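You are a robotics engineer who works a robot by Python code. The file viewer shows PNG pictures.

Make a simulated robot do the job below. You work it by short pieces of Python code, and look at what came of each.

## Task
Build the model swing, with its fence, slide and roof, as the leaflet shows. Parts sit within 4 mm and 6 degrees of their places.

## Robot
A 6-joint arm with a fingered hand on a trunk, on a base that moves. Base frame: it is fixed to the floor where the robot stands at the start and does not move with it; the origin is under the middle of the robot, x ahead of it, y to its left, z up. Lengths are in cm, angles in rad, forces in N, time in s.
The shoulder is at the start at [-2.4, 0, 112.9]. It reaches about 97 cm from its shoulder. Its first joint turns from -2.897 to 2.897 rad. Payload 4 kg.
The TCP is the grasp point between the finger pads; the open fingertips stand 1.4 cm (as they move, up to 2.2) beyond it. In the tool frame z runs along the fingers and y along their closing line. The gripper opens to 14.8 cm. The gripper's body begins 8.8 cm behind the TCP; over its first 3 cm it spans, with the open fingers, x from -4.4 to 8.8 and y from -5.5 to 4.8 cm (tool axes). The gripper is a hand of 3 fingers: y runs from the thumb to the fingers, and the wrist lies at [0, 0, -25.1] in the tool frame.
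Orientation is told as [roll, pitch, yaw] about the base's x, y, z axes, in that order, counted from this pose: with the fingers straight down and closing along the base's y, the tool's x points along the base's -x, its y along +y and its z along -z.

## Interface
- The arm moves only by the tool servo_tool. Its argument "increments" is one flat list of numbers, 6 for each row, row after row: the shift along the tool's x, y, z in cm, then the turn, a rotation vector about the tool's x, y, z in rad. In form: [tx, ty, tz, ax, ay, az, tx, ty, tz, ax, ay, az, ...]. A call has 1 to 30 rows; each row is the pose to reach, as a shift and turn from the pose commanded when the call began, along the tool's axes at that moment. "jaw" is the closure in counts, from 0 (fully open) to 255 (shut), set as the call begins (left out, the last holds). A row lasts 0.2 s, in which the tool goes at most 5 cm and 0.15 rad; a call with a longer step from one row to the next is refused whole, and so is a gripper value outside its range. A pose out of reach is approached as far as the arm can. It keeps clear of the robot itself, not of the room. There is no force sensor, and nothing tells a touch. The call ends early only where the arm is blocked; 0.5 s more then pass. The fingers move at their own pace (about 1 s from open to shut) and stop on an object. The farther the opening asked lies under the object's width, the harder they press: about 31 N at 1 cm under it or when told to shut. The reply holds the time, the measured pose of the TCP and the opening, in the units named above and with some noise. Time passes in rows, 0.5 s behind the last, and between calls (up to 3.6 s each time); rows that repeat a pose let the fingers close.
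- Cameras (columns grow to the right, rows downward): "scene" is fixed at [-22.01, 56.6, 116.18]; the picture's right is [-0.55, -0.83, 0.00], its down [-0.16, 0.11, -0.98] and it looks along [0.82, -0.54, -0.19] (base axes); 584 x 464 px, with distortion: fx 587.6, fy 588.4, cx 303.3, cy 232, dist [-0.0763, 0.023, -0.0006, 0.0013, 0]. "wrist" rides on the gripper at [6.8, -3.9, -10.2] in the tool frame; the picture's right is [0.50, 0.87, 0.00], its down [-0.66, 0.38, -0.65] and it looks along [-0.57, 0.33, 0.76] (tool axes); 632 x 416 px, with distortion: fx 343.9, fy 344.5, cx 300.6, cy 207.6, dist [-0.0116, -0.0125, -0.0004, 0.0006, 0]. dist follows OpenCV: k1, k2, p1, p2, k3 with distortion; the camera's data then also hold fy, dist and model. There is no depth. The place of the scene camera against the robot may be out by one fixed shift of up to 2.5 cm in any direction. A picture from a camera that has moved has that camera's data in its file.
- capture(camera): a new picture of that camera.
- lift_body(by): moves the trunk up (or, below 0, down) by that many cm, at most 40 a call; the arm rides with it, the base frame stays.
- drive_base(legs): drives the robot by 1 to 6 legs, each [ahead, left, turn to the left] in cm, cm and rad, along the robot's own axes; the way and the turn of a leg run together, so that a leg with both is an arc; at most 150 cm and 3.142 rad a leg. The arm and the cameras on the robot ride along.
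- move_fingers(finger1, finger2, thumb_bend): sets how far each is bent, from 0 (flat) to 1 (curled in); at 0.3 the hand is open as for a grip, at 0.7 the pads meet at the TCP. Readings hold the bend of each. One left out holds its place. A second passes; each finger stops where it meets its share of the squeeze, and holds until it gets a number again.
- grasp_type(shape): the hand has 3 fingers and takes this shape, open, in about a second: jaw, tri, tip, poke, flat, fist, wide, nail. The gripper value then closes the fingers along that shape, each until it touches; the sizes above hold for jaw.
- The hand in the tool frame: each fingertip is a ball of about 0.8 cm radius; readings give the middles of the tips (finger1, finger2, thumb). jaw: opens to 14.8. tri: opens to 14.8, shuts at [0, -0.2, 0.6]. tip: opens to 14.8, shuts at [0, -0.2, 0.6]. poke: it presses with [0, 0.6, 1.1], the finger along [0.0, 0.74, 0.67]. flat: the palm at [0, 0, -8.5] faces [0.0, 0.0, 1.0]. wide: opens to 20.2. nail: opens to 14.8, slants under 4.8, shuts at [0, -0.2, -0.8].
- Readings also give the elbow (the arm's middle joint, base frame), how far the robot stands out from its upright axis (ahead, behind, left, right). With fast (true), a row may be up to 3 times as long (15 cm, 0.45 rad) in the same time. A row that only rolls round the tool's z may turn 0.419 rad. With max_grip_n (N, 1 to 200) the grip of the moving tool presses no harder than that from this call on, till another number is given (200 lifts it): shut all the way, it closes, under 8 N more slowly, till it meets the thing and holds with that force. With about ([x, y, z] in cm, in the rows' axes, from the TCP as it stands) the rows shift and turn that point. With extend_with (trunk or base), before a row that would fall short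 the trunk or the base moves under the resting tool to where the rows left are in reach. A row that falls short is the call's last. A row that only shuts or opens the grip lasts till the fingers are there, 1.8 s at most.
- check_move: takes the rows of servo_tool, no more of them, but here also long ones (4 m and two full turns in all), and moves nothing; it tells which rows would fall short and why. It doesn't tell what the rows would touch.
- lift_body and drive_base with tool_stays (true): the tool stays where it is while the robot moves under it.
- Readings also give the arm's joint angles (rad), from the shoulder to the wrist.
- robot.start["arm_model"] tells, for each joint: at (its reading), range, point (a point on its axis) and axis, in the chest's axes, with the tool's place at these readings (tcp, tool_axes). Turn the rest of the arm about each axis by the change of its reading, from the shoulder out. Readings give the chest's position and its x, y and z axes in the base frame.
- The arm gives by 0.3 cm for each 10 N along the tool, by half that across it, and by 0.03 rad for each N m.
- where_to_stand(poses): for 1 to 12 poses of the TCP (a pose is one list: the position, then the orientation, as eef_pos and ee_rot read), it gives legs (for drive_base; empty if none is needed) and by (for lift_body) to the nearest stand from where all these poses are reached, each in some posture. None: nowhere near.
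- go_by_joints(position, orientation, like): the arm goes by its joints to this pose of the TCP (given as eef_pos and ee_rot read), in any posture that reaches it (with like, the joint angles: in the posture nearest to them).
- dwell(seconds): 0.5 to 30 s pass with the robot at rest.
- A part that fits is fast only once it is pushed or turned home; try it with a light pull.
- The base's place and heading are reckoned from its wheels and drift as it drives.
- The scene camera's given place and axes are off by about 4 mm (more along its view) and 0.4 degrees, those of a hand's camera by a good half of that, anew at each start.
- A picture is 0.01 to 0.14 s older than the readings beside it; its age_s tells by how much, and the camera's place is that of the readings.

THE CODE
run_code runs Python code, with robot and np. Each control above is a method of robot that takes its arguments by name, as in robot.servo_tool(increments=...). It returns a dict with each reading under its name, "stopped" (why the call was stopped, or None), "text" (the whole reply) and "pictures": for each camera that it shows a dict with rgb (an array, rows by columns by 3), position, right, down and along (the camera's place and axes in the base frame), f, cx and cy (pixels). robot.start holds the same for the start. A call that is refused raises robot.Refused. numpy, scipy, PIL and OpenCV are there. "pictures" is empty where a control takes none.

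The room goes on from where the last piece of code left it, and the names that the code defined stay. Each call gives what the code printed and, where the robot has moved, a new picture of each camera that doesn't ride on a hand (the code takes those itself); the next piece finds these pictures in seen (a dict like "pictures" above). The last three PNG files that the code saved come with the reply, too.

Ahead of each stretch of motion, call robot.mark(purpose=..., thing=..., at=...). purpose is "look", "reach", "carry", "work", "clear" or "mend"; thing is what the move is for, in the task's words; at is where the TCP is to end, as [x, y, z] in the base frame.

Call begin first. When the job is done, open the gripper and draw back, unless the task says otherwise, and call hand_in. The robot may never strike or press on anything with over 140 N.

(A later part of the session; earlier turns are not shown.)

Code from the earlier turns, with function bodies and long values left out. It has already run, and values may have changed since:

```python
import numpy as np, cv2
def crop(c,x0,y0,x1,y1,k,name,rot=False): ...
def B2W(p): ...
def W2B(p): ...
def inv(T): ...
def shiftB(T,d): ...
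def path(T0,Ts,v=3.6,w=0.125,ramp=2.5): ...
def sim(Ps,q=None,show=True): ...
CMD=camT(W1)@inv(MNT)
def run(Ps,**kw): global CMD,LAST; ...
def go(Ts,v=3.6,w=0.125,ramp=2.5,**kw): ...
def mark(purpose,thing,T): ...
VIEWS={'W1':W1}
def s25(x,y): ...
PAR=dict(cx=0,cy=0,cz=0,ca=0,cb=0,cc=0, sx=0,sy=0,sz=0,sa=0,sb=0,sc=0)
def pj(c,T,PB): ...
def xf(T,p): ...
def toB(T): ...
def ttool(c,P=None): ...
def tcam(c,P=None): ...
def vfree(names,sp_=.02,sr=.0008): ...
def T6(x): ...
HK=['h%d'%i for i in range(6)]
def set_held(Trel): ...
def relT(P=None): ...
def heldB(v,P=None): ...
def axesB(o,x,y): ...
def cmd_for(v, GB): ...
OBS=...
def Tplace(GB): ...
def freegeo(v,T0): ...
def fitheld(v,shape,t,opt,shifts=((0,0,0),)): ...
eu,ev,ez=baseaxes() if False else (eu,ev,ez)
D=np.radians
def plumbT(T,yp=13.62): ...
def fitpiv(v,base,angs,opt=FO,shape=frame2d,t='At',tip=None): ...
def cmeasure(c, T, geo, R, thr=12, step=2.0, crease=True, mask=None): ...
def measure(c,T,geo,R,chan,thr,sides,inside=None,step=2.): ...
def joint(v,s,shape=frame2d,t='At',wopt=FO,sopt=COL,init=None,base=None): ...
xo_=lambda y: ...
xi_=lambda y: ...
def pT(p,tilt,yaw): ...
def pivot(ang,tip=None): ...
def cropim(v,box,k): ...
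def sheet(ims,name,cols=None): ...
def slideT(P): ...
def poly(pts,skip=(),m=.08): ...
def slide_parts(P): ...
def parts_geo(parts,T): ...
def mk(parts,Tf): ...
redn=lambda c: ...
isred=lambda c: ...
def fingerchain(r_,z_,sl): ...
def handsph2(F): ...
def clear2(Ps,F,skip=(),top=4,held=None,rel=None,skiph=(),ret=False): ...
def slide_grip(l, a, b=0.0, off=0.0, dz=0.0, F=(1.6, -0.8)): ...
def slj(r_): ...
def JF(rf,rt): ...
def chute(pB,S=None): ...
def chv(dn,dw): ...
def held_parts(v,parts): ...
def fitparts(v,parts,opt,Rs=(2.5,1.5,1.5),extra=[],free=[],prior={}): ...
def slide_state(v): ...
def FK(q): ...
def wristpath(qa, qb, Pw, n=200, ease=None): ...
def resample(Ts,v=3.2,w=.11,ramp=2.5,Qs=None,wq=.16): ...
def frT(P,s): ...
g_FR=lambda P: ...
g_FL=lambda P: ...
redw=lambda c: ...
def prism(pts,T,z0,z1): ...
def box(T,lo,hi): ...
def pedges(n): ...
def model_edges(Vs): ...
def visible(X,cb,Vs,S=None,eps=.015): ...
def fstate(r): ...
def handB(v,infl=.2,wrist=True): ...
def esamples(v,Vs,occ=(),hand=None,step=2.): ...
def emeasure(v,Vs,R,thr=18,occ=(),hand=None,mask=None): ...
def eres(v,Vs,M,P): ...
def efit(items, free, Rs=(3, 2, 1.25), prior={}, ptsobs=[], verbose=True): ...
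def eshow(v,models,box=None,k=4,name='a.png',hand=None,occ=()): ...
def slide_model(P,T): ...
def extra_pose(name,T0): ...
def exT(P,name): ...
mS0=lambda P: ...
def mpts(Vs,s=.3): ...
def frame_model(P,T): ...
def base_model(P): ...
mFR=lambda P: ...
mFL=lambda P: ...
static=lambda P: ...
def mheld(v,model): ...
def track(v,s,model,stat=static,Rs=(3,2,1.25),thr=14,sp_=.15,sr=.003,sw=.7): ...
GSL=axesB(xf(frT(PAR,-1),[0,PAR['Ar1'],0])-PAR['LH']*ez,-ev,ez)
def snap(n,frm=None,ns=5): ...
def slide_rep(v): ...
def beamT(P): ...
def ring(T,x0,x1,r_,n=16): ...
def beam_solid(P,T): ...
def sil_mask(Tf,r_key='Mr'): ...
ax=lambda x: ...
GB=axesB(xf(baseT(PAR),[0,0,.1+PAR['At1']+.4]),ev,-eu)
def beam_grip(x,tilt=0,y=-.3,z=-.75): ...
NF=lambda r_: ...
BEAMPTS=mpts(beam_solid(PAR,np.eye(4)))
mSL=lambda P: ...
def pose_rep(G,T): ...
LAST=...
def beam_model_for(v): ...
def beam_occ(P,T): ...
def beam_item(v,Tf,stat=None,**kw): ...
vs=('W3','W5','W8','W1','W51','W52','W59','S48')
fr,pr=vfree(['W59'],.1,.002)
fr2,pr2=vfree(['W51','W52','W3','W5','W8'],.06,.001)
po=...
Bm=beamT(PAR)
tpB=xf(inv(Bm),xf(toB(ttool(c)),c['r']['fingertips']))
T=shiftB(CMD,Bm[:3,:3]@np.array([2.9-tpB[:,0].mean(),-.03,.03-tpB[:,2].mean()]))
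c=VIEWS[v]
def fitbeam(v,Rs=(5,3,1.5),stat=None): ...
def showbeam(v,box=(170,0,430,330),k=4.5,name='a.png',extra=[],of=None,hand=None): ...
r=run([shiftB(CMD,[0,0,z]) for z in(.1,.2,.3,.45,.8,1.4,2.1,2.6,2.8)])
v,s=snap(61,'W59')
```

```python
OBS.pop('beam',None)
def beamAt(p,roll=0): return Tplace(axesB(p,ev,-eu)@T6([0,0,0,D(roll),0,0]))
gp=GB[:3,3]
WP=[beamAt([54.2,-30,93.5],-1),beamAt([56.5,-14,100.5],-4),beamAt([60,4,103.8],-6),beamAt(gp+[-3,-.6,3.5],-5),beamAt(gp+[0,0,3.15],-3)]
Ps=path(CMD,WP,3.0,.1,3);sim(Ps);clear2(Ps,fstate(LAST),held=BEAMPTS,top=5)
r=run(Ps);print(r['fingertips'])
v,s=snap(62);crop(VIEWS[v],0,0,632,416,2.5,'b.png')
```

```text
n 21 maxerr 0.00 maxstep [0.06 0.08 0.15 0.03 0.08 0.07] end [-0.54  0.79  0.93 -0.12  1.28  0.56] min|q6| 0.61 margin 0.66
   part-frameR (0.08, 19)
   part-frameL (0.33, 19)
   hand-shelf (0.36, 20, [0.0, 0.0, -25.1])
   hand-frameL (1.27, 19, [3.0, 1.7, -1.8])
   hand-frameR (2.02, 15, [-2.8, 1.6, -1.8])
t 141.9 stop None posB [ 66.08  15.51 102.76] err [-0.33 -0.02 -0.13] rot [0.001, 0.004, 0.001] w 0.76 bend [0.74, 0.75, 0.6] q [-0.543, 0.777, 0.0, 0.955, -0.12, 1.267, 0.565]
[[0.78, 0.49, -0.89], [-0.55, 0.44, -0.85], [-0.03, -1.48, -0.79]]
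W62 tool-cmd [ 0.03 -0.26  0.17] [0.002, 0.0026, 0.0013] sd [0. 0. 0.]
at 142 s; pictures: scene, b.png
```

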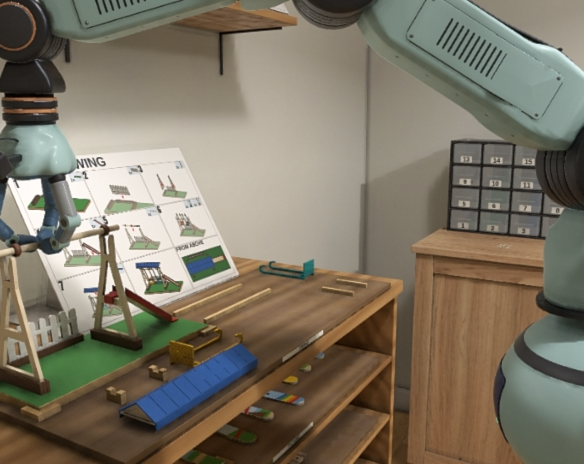

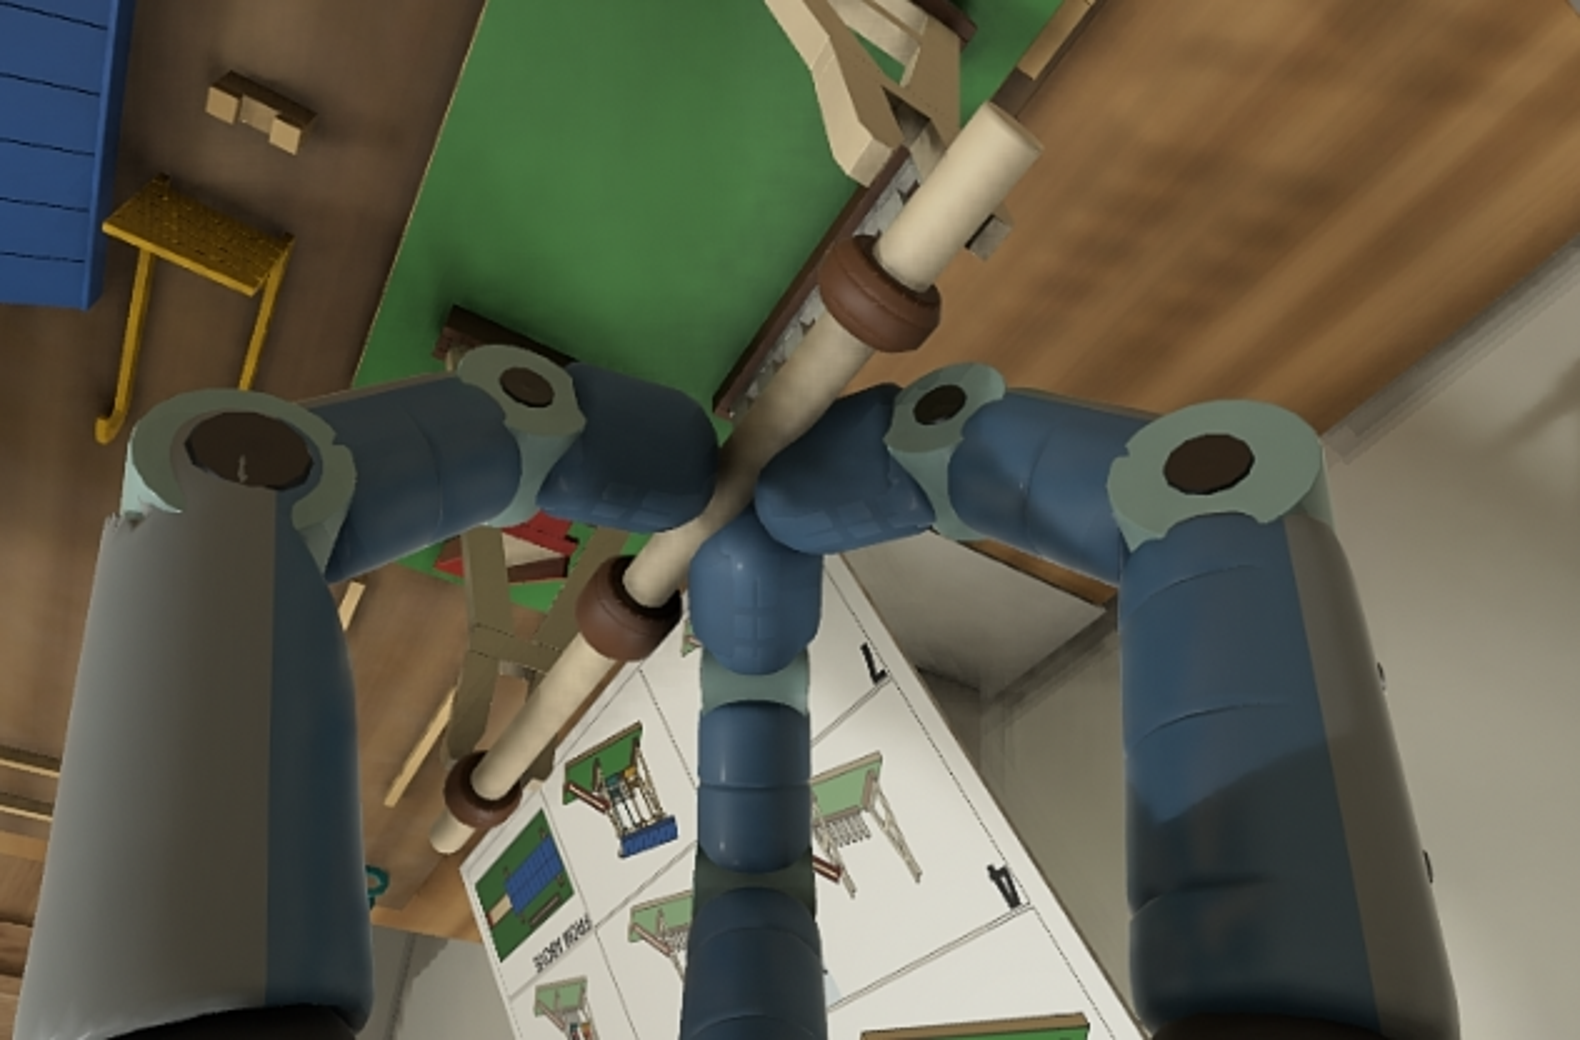

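```python
static=lambda P:base_model(P)+mFR(P)+mFL(P)+mSL(P)
fitbeam(v,(4,2.5,1.5),static)
def track_beam(v,s,Rs=(4,2.5,1.5)):
    fr,pr=vfree([v],.15,.003);hb=lambda P:heldB(v,P);bo=lambda P:beam_solid(P,hb(P));pr.update({'h3':(0,.001),'FLa':(0,.03),'FRa':(0,.03),'FLu':(0,.04),'FRu':(0,.04)})
    efit([beam_item(v,hb,static),(v,static,dict(thr=14,occ=bo)),(s,lambda P:mFR(P)+mFL(P),dict(thr=14,occ=lambda P:bo(P)+base_model(P)+mSL(P),hand=v)),beam_item(s,hb,static,hand=v,w=.6)],fr+HK+['FLa','FRa','FLu','FRu'],Rs=Rs,prior=pr);set_held(relT())
    print('delta',np.round([PAR[k] for k in fr],3),'lean',np.degrees([PAR['FLa'],PAR['FRa']]).round(2),PAR['FLu'],PAR['FRu'])
    H=heldB(v);pL,pR=[xf(frT(PAR,s_),[0,PAR['At1']+.4,0]) for s_ in(1,-1)];print('forks in beam axes',xf(inv(axesB(H[:3,3],H[:3,0],np.cross(ez,H[:3,0]))),[pL,pR]).round(2).tolist());return pL,pR
pL,pR=track_beam(v,s)
showbeam(v,(150,0,440,360),4.2,'a.png',[static]);showbeam(s,(0,200,140,400),7,'b.png',[static],of=v,hand=v);
```

```text
[('W62', 667, 0.16)]
tips in beam [[3.73, -1.0, 0.15], [2.4, -1.0, 0.14], [2.84, 0.94, 0.06]] axis in tool [ 1.    0.04 -0.02] [-2.9  -0.66 -0.67]
[('W62', 670, 0.17), ('W62', 1417, 0.22), ('S62', 649, 0.17), ('S62', 233, 0.37)]
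delta [-0.11  0.07 -0.14 -0.    0.    0.  ] lean [ 0.29 -1.61] 0.03508035227524782 -0.03813024797675256
forks in beam axes [[7.54, -0.08, -2.99], [-7.08, -0.31, -3.08]]
at 142 s; pictures: a.png, b.png
```

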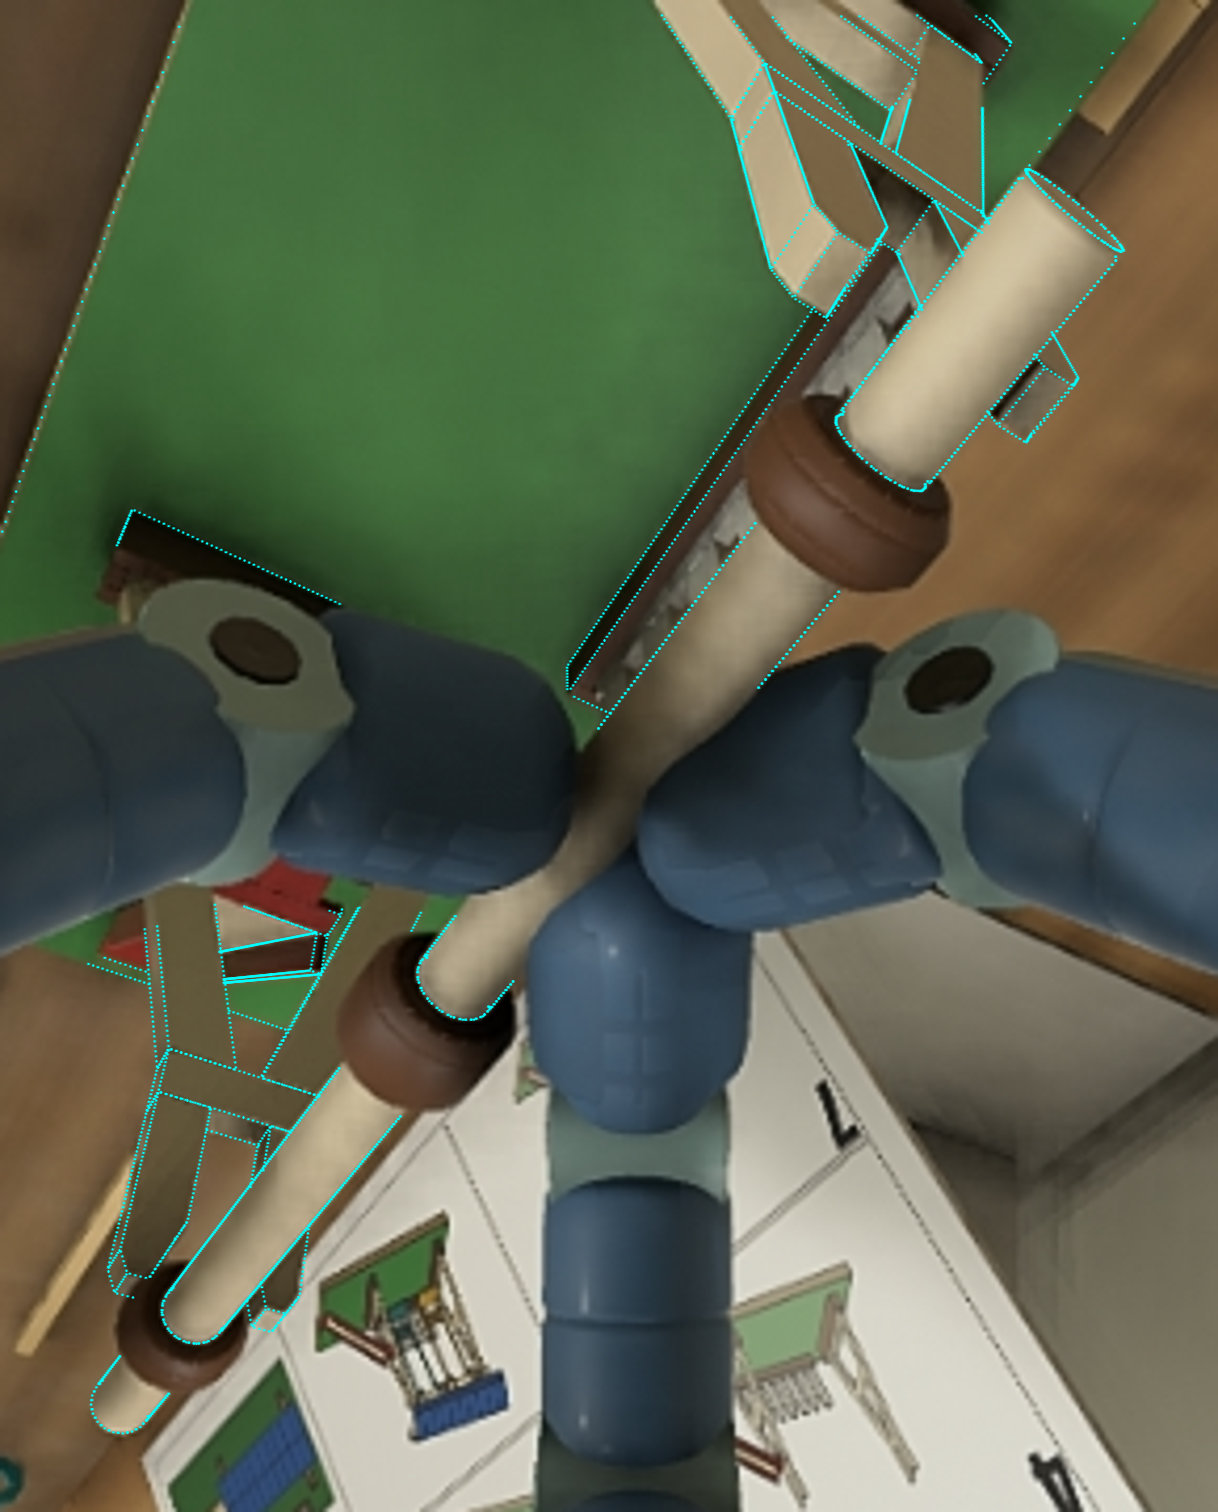

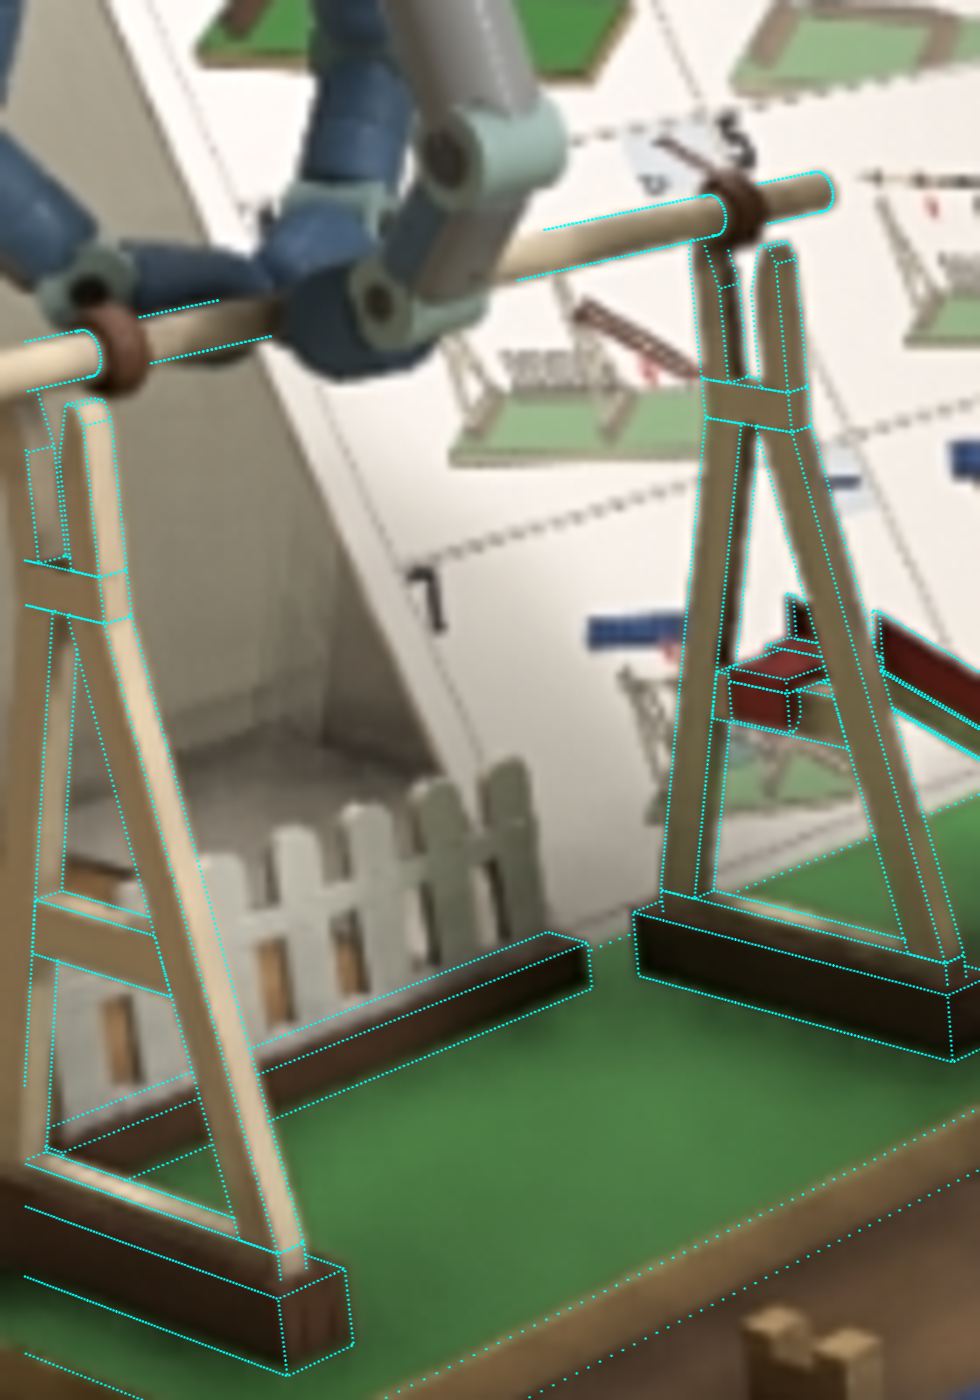

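```python
keep=dict(PAR)
for s_ in('S48','S55','S56','S57','S58','S59','S60','S61','S62'):
    PAR.update(FRu=0,FLu=0)
    PAR['FRa']=0 if int(s_[1:])<57 else -.02
    efit([(s_,lambda P:mFR(P)+mFL(P),dict(thr=14,occ=lambda P:base_model(P)+(mSL(P) if int(s_[1:])>56 else []),hand='W'+s_[1:]))],['FRa','FLa'],Rs=(2.5,1.5),verbose=False)
    print(s_,np.degrees([PAR['FLa'],PAR['FRa']]).round(2))
PAR.update(keep)
efit([('S61',mSL,dict(thr=14,occ=lambda P:base_model(P)+mFR(P)))],['sl_0'],Rs=(2.5,1.5));pose_rep(GSL,exT(PAR,'sl'))
```

```text
S48 [ 0.14 -0.19]
S55 [0.14 0.2 ]
S56 [0.14 0.17]
S57 [ 0.14 -0.94]
S58 [ 0.14 -1.31]
S59 [ 0.14 -1.3 ]
S60 [ 0.14 -1.3 ]
S61 [ 0.14 -1.28]
S62 [ 0.13 -1.34]
[('S61', 310, 0.21)]
offset [-0.23  0.01 -0.01] rot [-0.1  0.  -0.4]
at 142 s; pictures: none, as the robot has not moved
```

```python
def beam_goal(dx,dz,roll):
    a=(pL-pR);a[2]=0;a/=np.linalg.norm(a);c0=(pL+pR)/2;c0=c0-a*((c0-GB[:3,3])@a);c0[2]=(pL[2]+pR[2])/2
    return axesB(c0+dx*a+[0,0,dz],a,np.cross(ez,a))@T6([0,0,0,D(roll),0,0])
def set_roll(v):
    # tie the beam's free roll to the tool
    R_=relT().copy();x=R_[:3,0];z=np.array([0,0,-1.]);set_held(axesB(R_[:3,3],x,np.cross(z,x)))
set_roll(v);mid=((pL+pR)/2-GB[:3,3])@ev;print(mid,(heldB(v)[:3,3]-GB[:3,3])@ev)
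WP=[cmd_for(v,beam_goal(mid+.02,2.85,-2.5)),cmd_for(v,beam_goal(mid+.02,1.3,-1))]
Ps=path(CMD,WP,.5,.03,1.5);clear2(Ps,fstate(LAST),top=2);r=run(Ps);print(r['fingertips'])
v,s=snap(63,'W62');fitbeam(v,(4,2.5,1.5),static);pL,pR=track_beam(v,s)
showbeam(v,(150,0,440,360),4.2,'a.png',[static]);showbeam(s,(0,210,140,300),9,'b.png',[static],of=v,hand=v);
```

```text
0.14308721189460755 -0.07822255031118108
   hand-shelf (0.37, 0, [0.0, 0.0, -25.1])
   hand-frameL (0.47, 5, [3.0, 1.7, -1.8])
t 143.4 stop None posB [ 66.33  15.8  101.15] err [-0.21  0.03  0.01] rot [-0.0, 0.003, -0.001] w 0.74 bend [0.74, 0.75, 0.6] q [-0.536, 0.827, 0.0, 0.906, -0.099, 1.293, 0.536]
[[0.78, 0.49, -0.89], [-0.55, 0.39, -0.89], [-0.03, -1.48, -0.79]]
W63 tool-cmd [ 0.07 -0.13  0.13] [-0.001, 0.0004, 0.0003] sd [0. 0. 0.]
[('W63', 735, 0.14)]
tips in beam [[3.71, -1.01, 0.13], [2.38, -0.96, 0.15], [2.83, 0.93, 0.04]] axis in tool [ 1.    0.04 -0.01] [-2.89 -0.65 -0.72]
[('W63', 736, 0.15), ('W63', 1731, 0.26), ('S63', 644, 0.18), ('S63', 160, 0.31)]
delta [-0.06 -0.06 -0.17 -0.    0.    0.  ] lean [ 0.25 -1.66] 0.027227490428024928 -0.034230384772928876
forks in beam axes [[7.21, -0.04, -1.32], [-7.41, 0.03, -1.55]]
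at 143 s; pictures: scene, a.png, b.png
```

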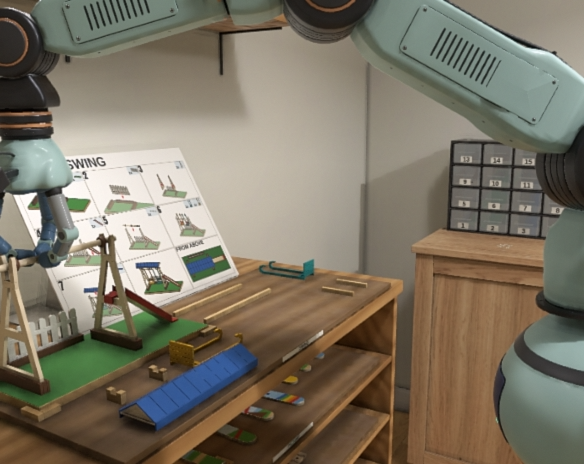

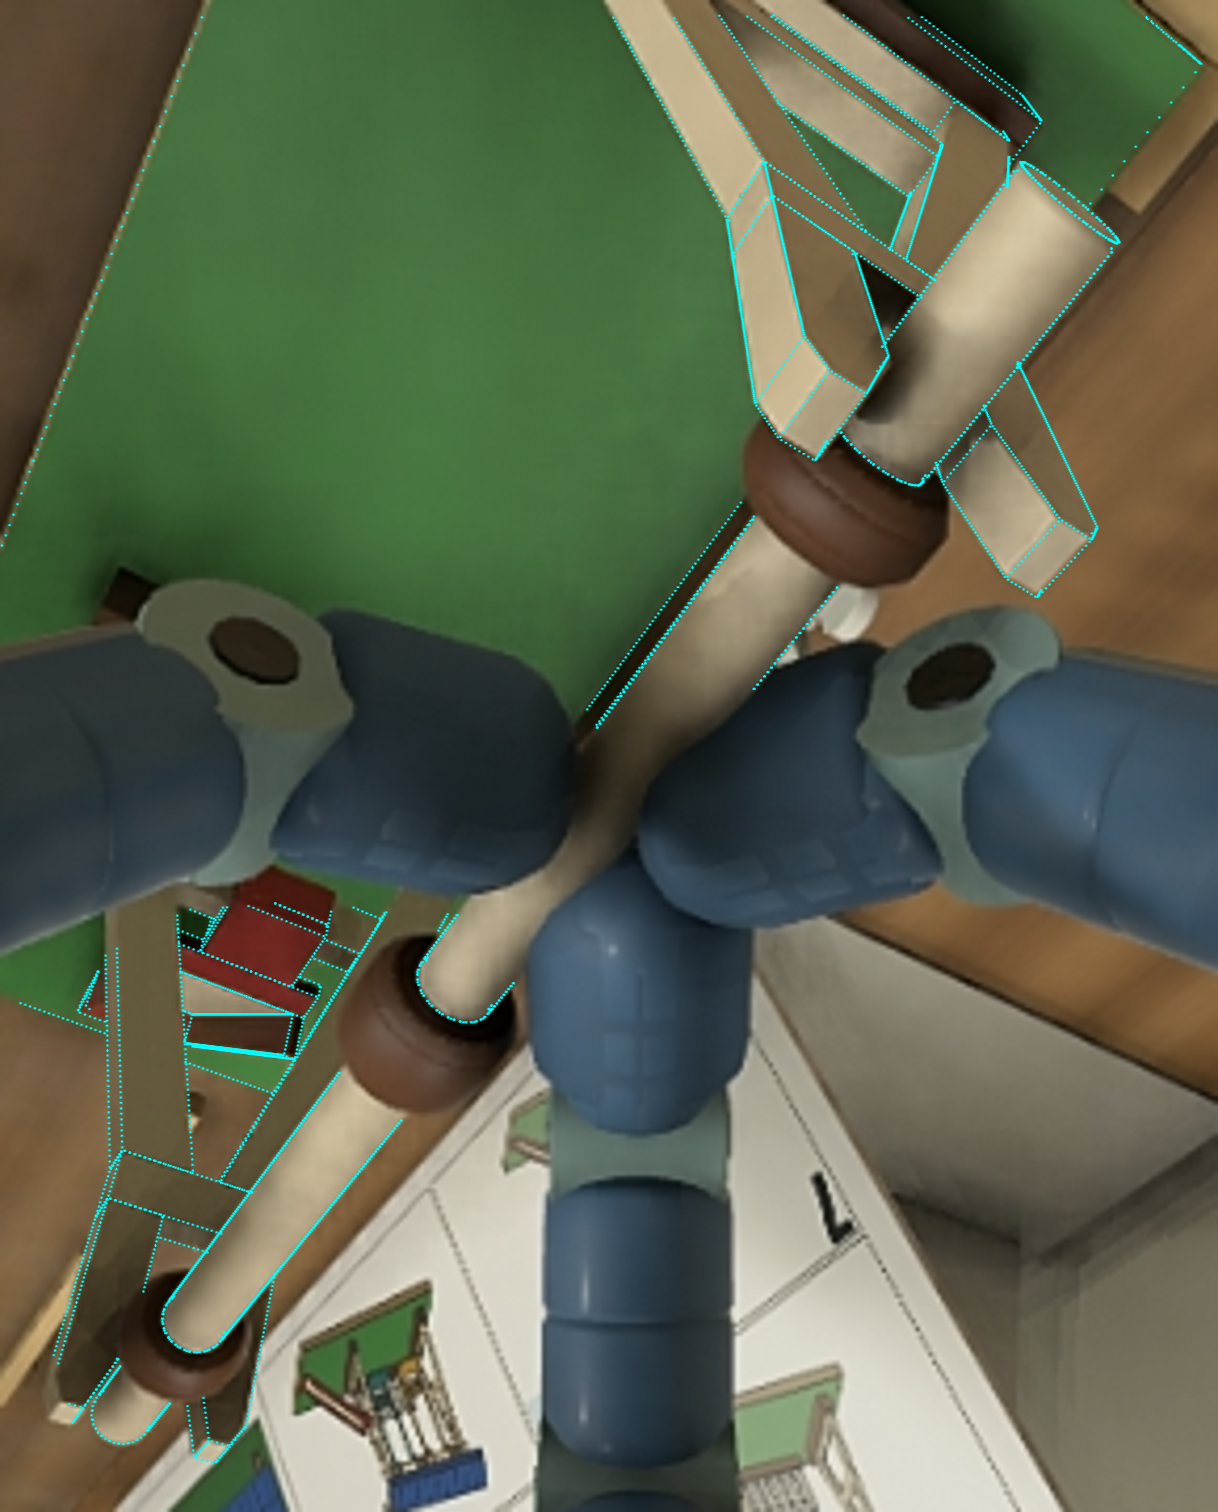

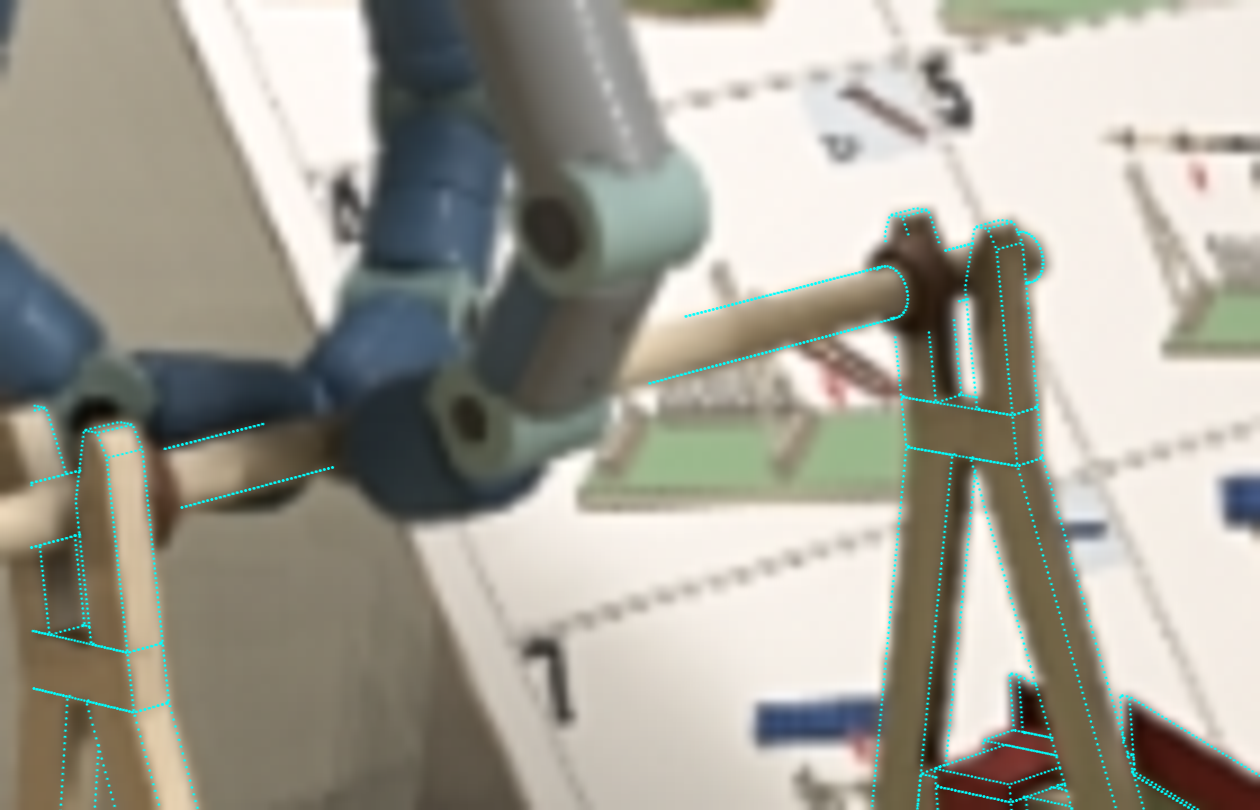

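```python
set_roll(v);print((heldB(v)[:3,3]-GB[:3,3])@ev)
WP=[cmd_for(v,beam_goal(0,.8,-.5)),cmd_for(v,beam_goal(-.36,.45,0))]
mark('work','A-frame',WP[-1])
r=run(path(CMD,WP,.25,.03,1.5));print(r['fingertips'])
v,s=snap(64,'W63');PAR['FRa']=-.003;PAR['sl_0']+=.1;fitbeam(v,(4,2.5,1.5),static);pL,pR=track_beam(v,s);print('beam at',(heldB(v)[:3,3]-GB[:3,3])@ev)
efit([(s,mSL,dict(thr=14,occ=lambda P:base_model(P)+mFR(P)))],['sl_0'],Rs=(2.5,1.5));pose_rep(GSL,exT(PAR,'sl'))
keep=dict(PAR);PAR.update(FRu=0,FLu=0);efit([(s,lambda P:mFR(P)+mFL(P),dict(thr=14,occ=lambda P:base_model(P)+mSL(P),hand=v))],['FRa','FLa'],Rs=(2.5,1.5),verbose=False);print(np.degrees([PAR['FLa'],PAR['FRa']]).round(2));PAR.update(keep)
showbeam(v,(150,0,440,360),4.2,'a.png',[static]);
```

```text
0.26943472221077114
t 145.2 stop None posB [ 66.21  15.16 100.13] err [-0.33  0.02 -0.05] rot [-0.001, -0.003, -0.007] w 0.74 bend [0.74, 0.75, 0.6] q [-0.518, 0.836, 0.0, 0.918, -0.079, 1.286, 0.515]
[[0.78, 0.49, -0.89], [-0.55, 0.39, -0.89], [-0.03, -1.48, -0.79]]
W64 tool-cmd [ 0.11 -0.27  0.04] [-0.0017, -0.001, -0.0061] sd [0. 0. 0.]
[('W64', 643, 0.15)]
tips in beam [[3.71, -1.01, 0.14], [2.38, -0.96, 0.15], [2.83, 0.93, 0.05]] axis in tool [ 1.    0.04 -0.01] [-2.89 -0.65 -0.72]
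[('W64', 649, 0.16), ('W64', 1658, 0.27), ('S64', 646, 0.18), ('S64', 206, 0.33)]
delta [-0.1   0.1   0.01  0.    0.    0.  ] lean [0.33 0.2 ] 0.009429536272912382 -0.03307160140215794
forks in beam axes [[7.83, -0.01, -0.29], [-7.18, 0.02, -0.45]]
beam at -0.37952898780368327
[('S64', 314, 0.22)]
offset [-0.13  0.01 -0.02] rot [-0.1  0.  -0.4]
[0.29 0.23]
at 145 s; pictures: scene, a.png
```

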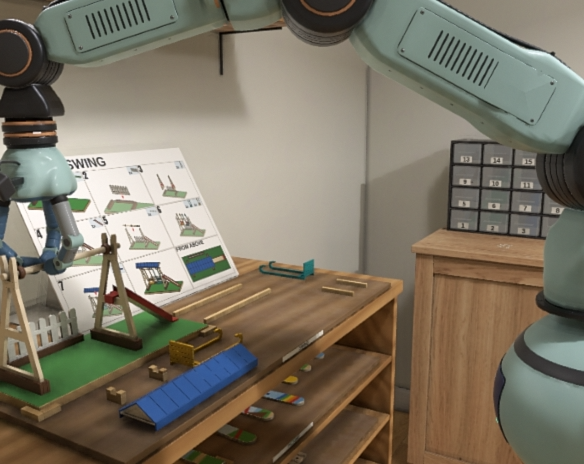

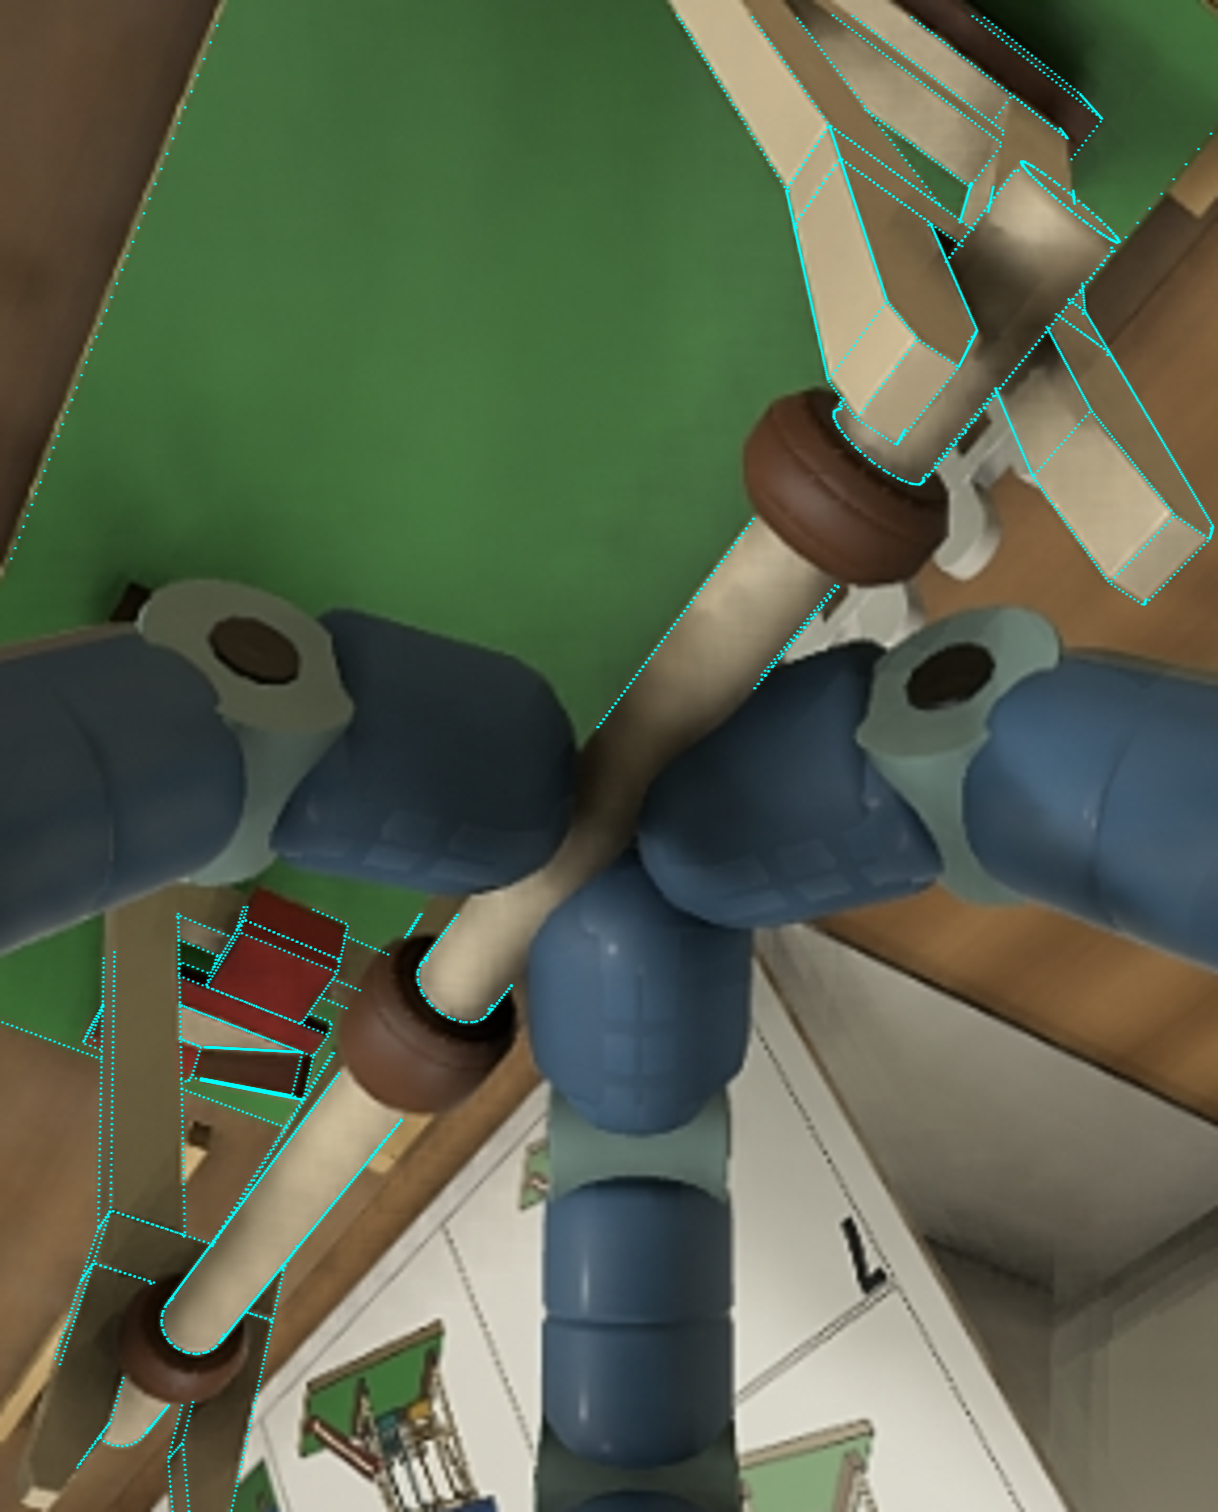

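```python
set_roll(v)
WP=[cmd_for(v,beam_goal(-.08,.35,0)),cmd_for(v,beam_goal(-.02,.02,0))]
mark('carry','beam',WP[-1])
r=run(path(CMD,WP,.2,.03,1.5));print(r['fingertips'])
v,s=snap(65,'W64');fitbeam(v,(4,2.5,1.5),static);pL,pR=track_beam(v,s);print('beam at',(heldB(v)[:3,3]-GB[:3,3])@ev)
def leans(s,v=None):
    keep=dict(PAR);PAR.update(FRu=0,FLu=0);efit([(s,lambda P:mFR(P)+mFL(P),dict(thr=14,occ=lambda P:base_model(P)+mSL(P),hand=v))],['FRa','FLa'],Rs=(2.5,1.5),verbose=False);print('scene leans',np.degrees([PAR['FLa'],PAR['FRa']]).round(2));PAR.update(keep)
leans(s,v)
showbeam(v,(150,0,440,360),4.2,'a.png',[static]);
```

```text
t 146.6 stop None posB [66.18 15.49 99.79] err [-0.37 -0.01 -0.06] rot [-0.001, -0.003, 0.002] w 0.74 bend [0.74, 0.75, 0.6] q [-0.524, 0.838, 0.0, 0.925, -0.079, 1.271, 0.531]
[[0.78, 0.49, -0.89], [-0.55, 0.39, -0.89], [-0.03, -1.48, -0.79]]
W65 tool-cmd [ 0.1  -0.24  0.02] [-0.0027, -0.004, 0.0022] sd [0. 0. 0.]
[('W65', 590, 0.14)]
tips in beam [[3.69, -1.02, 0.11], [2.36, -0.96, 0.13], [2.83, 0.93, 0.02]] axis in tool [ 1.    0.02 -0.02] [-2.88 -0.62 -0.72]
[('W65', 588, 0.15), ('W65', 1790, 0.29), ('S65', 642, 0.22), ('S65', 170, 0.58)]
delta [-0.08 -0.01 -0.06  0.   -0.    0.  ] lean [ 0.29 -0.99] -0.005823462719780652 -0.04146798490737717
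forks in beam axes [[7.47, -0.08, -0.12], [-7.3, -0.0, -0.11]]
beam at -0.011346583917182303
scene leans [ 0.33 -1.22]
at 147 s; pictures: scene, a.png
```

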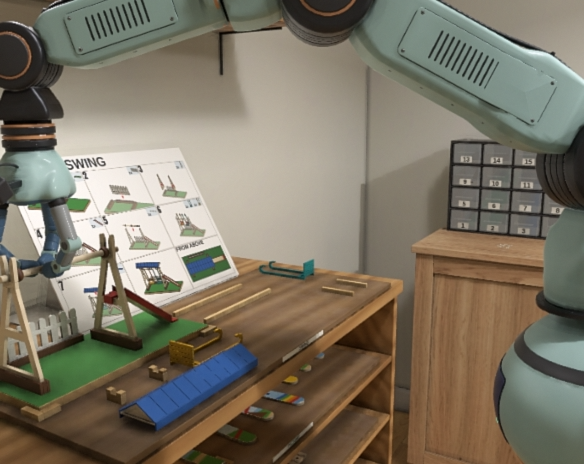

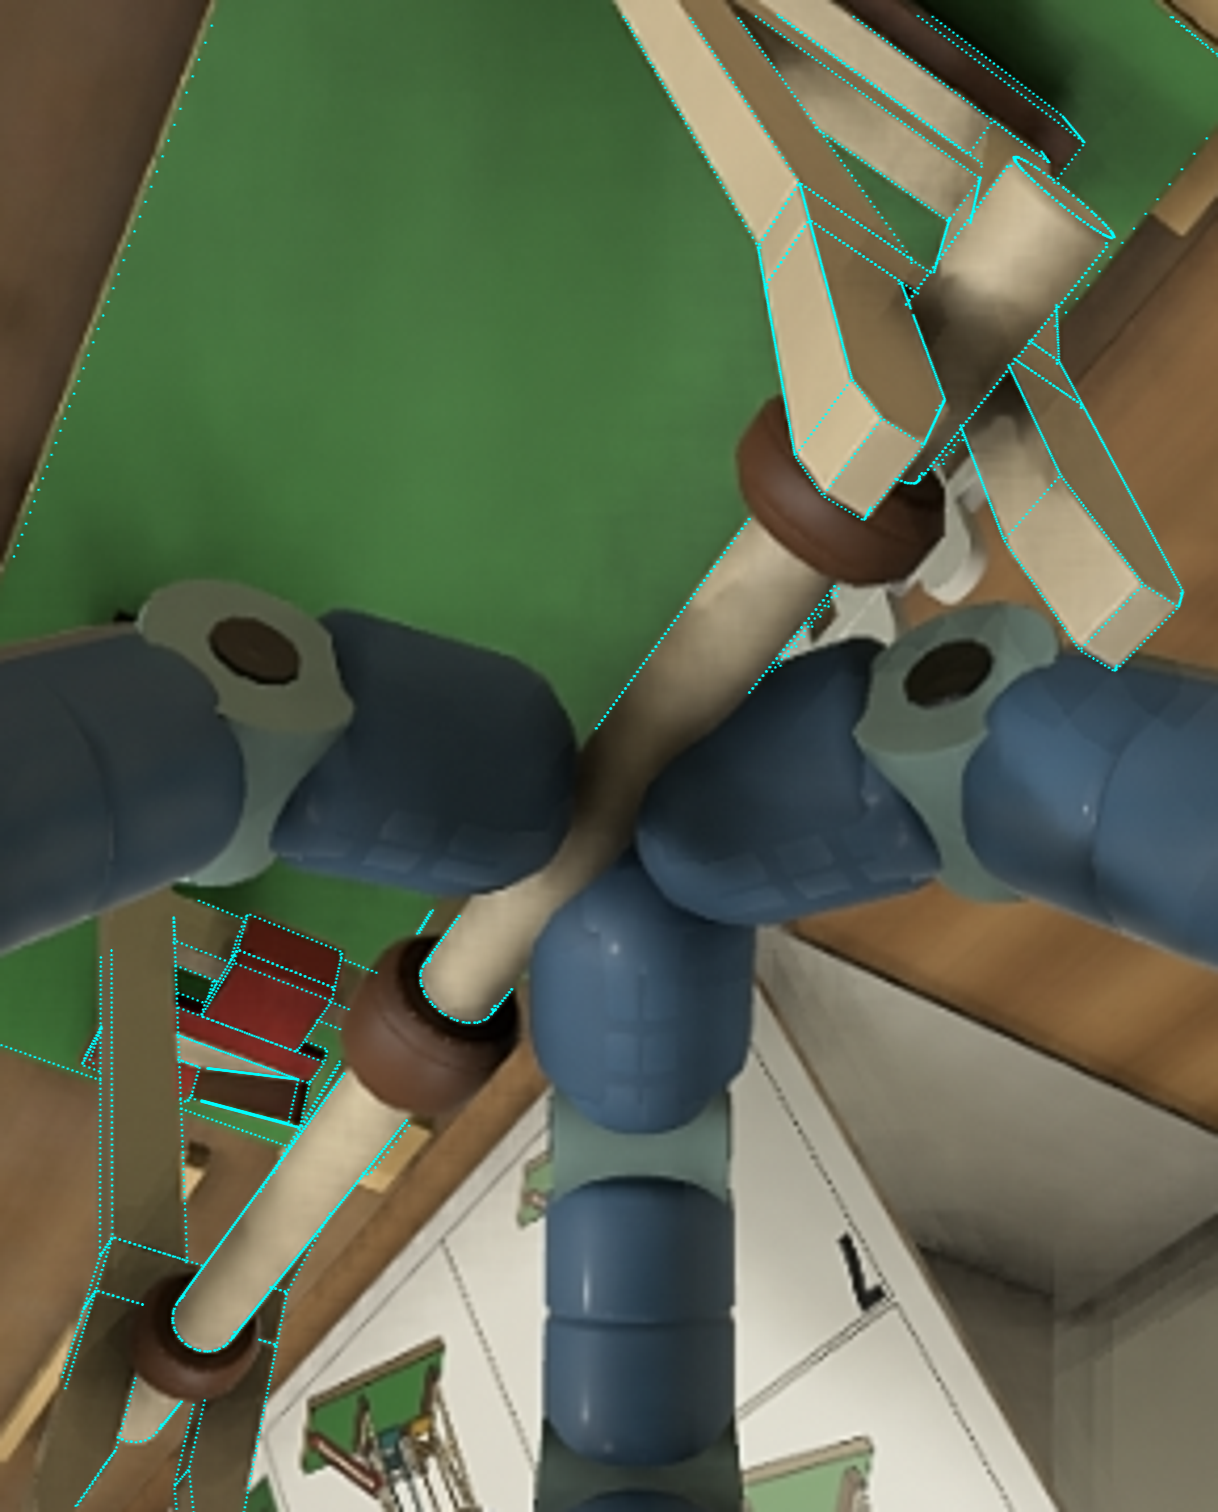

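```python
BEAMf=heldB('W65').copy();BEAMf[2,3]-=.1
def views_of(pts,minok=1):
    for k,c_ in VIEWS.items():
        if 'tool' not in c_: continue
        T=tcam(c_);p=B2W(np.array(pts,float));z=(p-T[:3,3])@T[:3,2]
        if z.min()>3:
            uv=pj(c_,T,W2B(p));ok=(uv[:,0]>0)&(uv[:,0]<632)&(uv[:,1]>0)&(uv[:,1]<416)&(np.abs((p-T[:3,3])@T[:3,0])<z)
            ok&=visible(np.array(pts,float),W2B(T[:3,3]),[],handB(k,.1))
            if ok.sum()>=minok:print(k,ok.astype(int),z.round(0),uv.round(0).astype(int).tolist())
print('teal');views_of([[59.2,-41,88],[65,-41,86.3],[71,-41,87]],2)
print('yellow');views_of([[53,6,88],[53,0,86.3],[53,-6,87]],2)
```

```text
teal
W1 [1 1 1] [38. 43. 46.] [[213, 132], [199, 162], [183, 198]]
W2 [1 1 1] [28. 31. 33.] [[212, 215], [275, 227], [331, 254]]
W5 [1 1 0] [19. 17. 12.] [[358, 335], [467, 302], [620, 274]]
W21 [1 1 0] [39. 43. 45.] [[191, 276], [238, 272], [281, 283]]
W34 [1 1 1] [34. 37. 38.] [[136, 303], [196, 310], [245, 336]]
W35 [1 1 1] [34. 37. 38.] [[136, 303], [196, 310], [245, 336]]
W42 [0 1 1] [22. 24. 24.] [[49, 285], [144, 310], [215, 360]]
W44 [0 1 1] [23. 25. 25.] [[63, 274], [154, 299], [222, 347]]
W59 [0 1 1] [21. 24. 25.] [[286, 340], [361, 337], [428, 365]]
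W60 [0 1 1] [19. 22. 24.] [[279, 379], [359, 371], [431, 398]]
W61 [0 1 1] [21. 25. 26.] [[283, 333], [357, 331], [423, 359]]
yellow
W1 [0 1 1] [50. 49. 47.] [[534, 243], [502, 220], [475, 208]]
W11 [0 1 1] [15. 20. 23.] [[-1, 89], [19, 171], [33, 247]]
W62 [1 1 0] [24. 29. 32.] [[66, 76], [68, 129], [58, 182]]
W63 [1 1 0] [23. 28. 31.] [[61, 86], [63, 139], [52, 192]]
W64 [1 1 0] [23. 27. 30.] [[61, 87], [63, 141], [51, 196]]
W65 [1 1 0] [23. 27. 30.] [[58, 96], [61, 149], [50, 203]]
at 147 s; pictures: none, as the robot has not moved
```

```python
sheet([cropim('W2',(185,185,350,285),9),cropim('W35',(115,265,260,360),9)],'a.png',1)
sheet([cropim('W65',(10,60,130,220),7),cropim('W11',(0,40,120,290),4.5)],'b.png')
sheet([cropim('W3',(380,280,632,416),5),cropim('W42',(100,260,230,385),5),cropim('S65',(162,320,230,375),11)],'c.png',2)
```

```text
at 147 s; pictures: a.png, b.png, c.png
```

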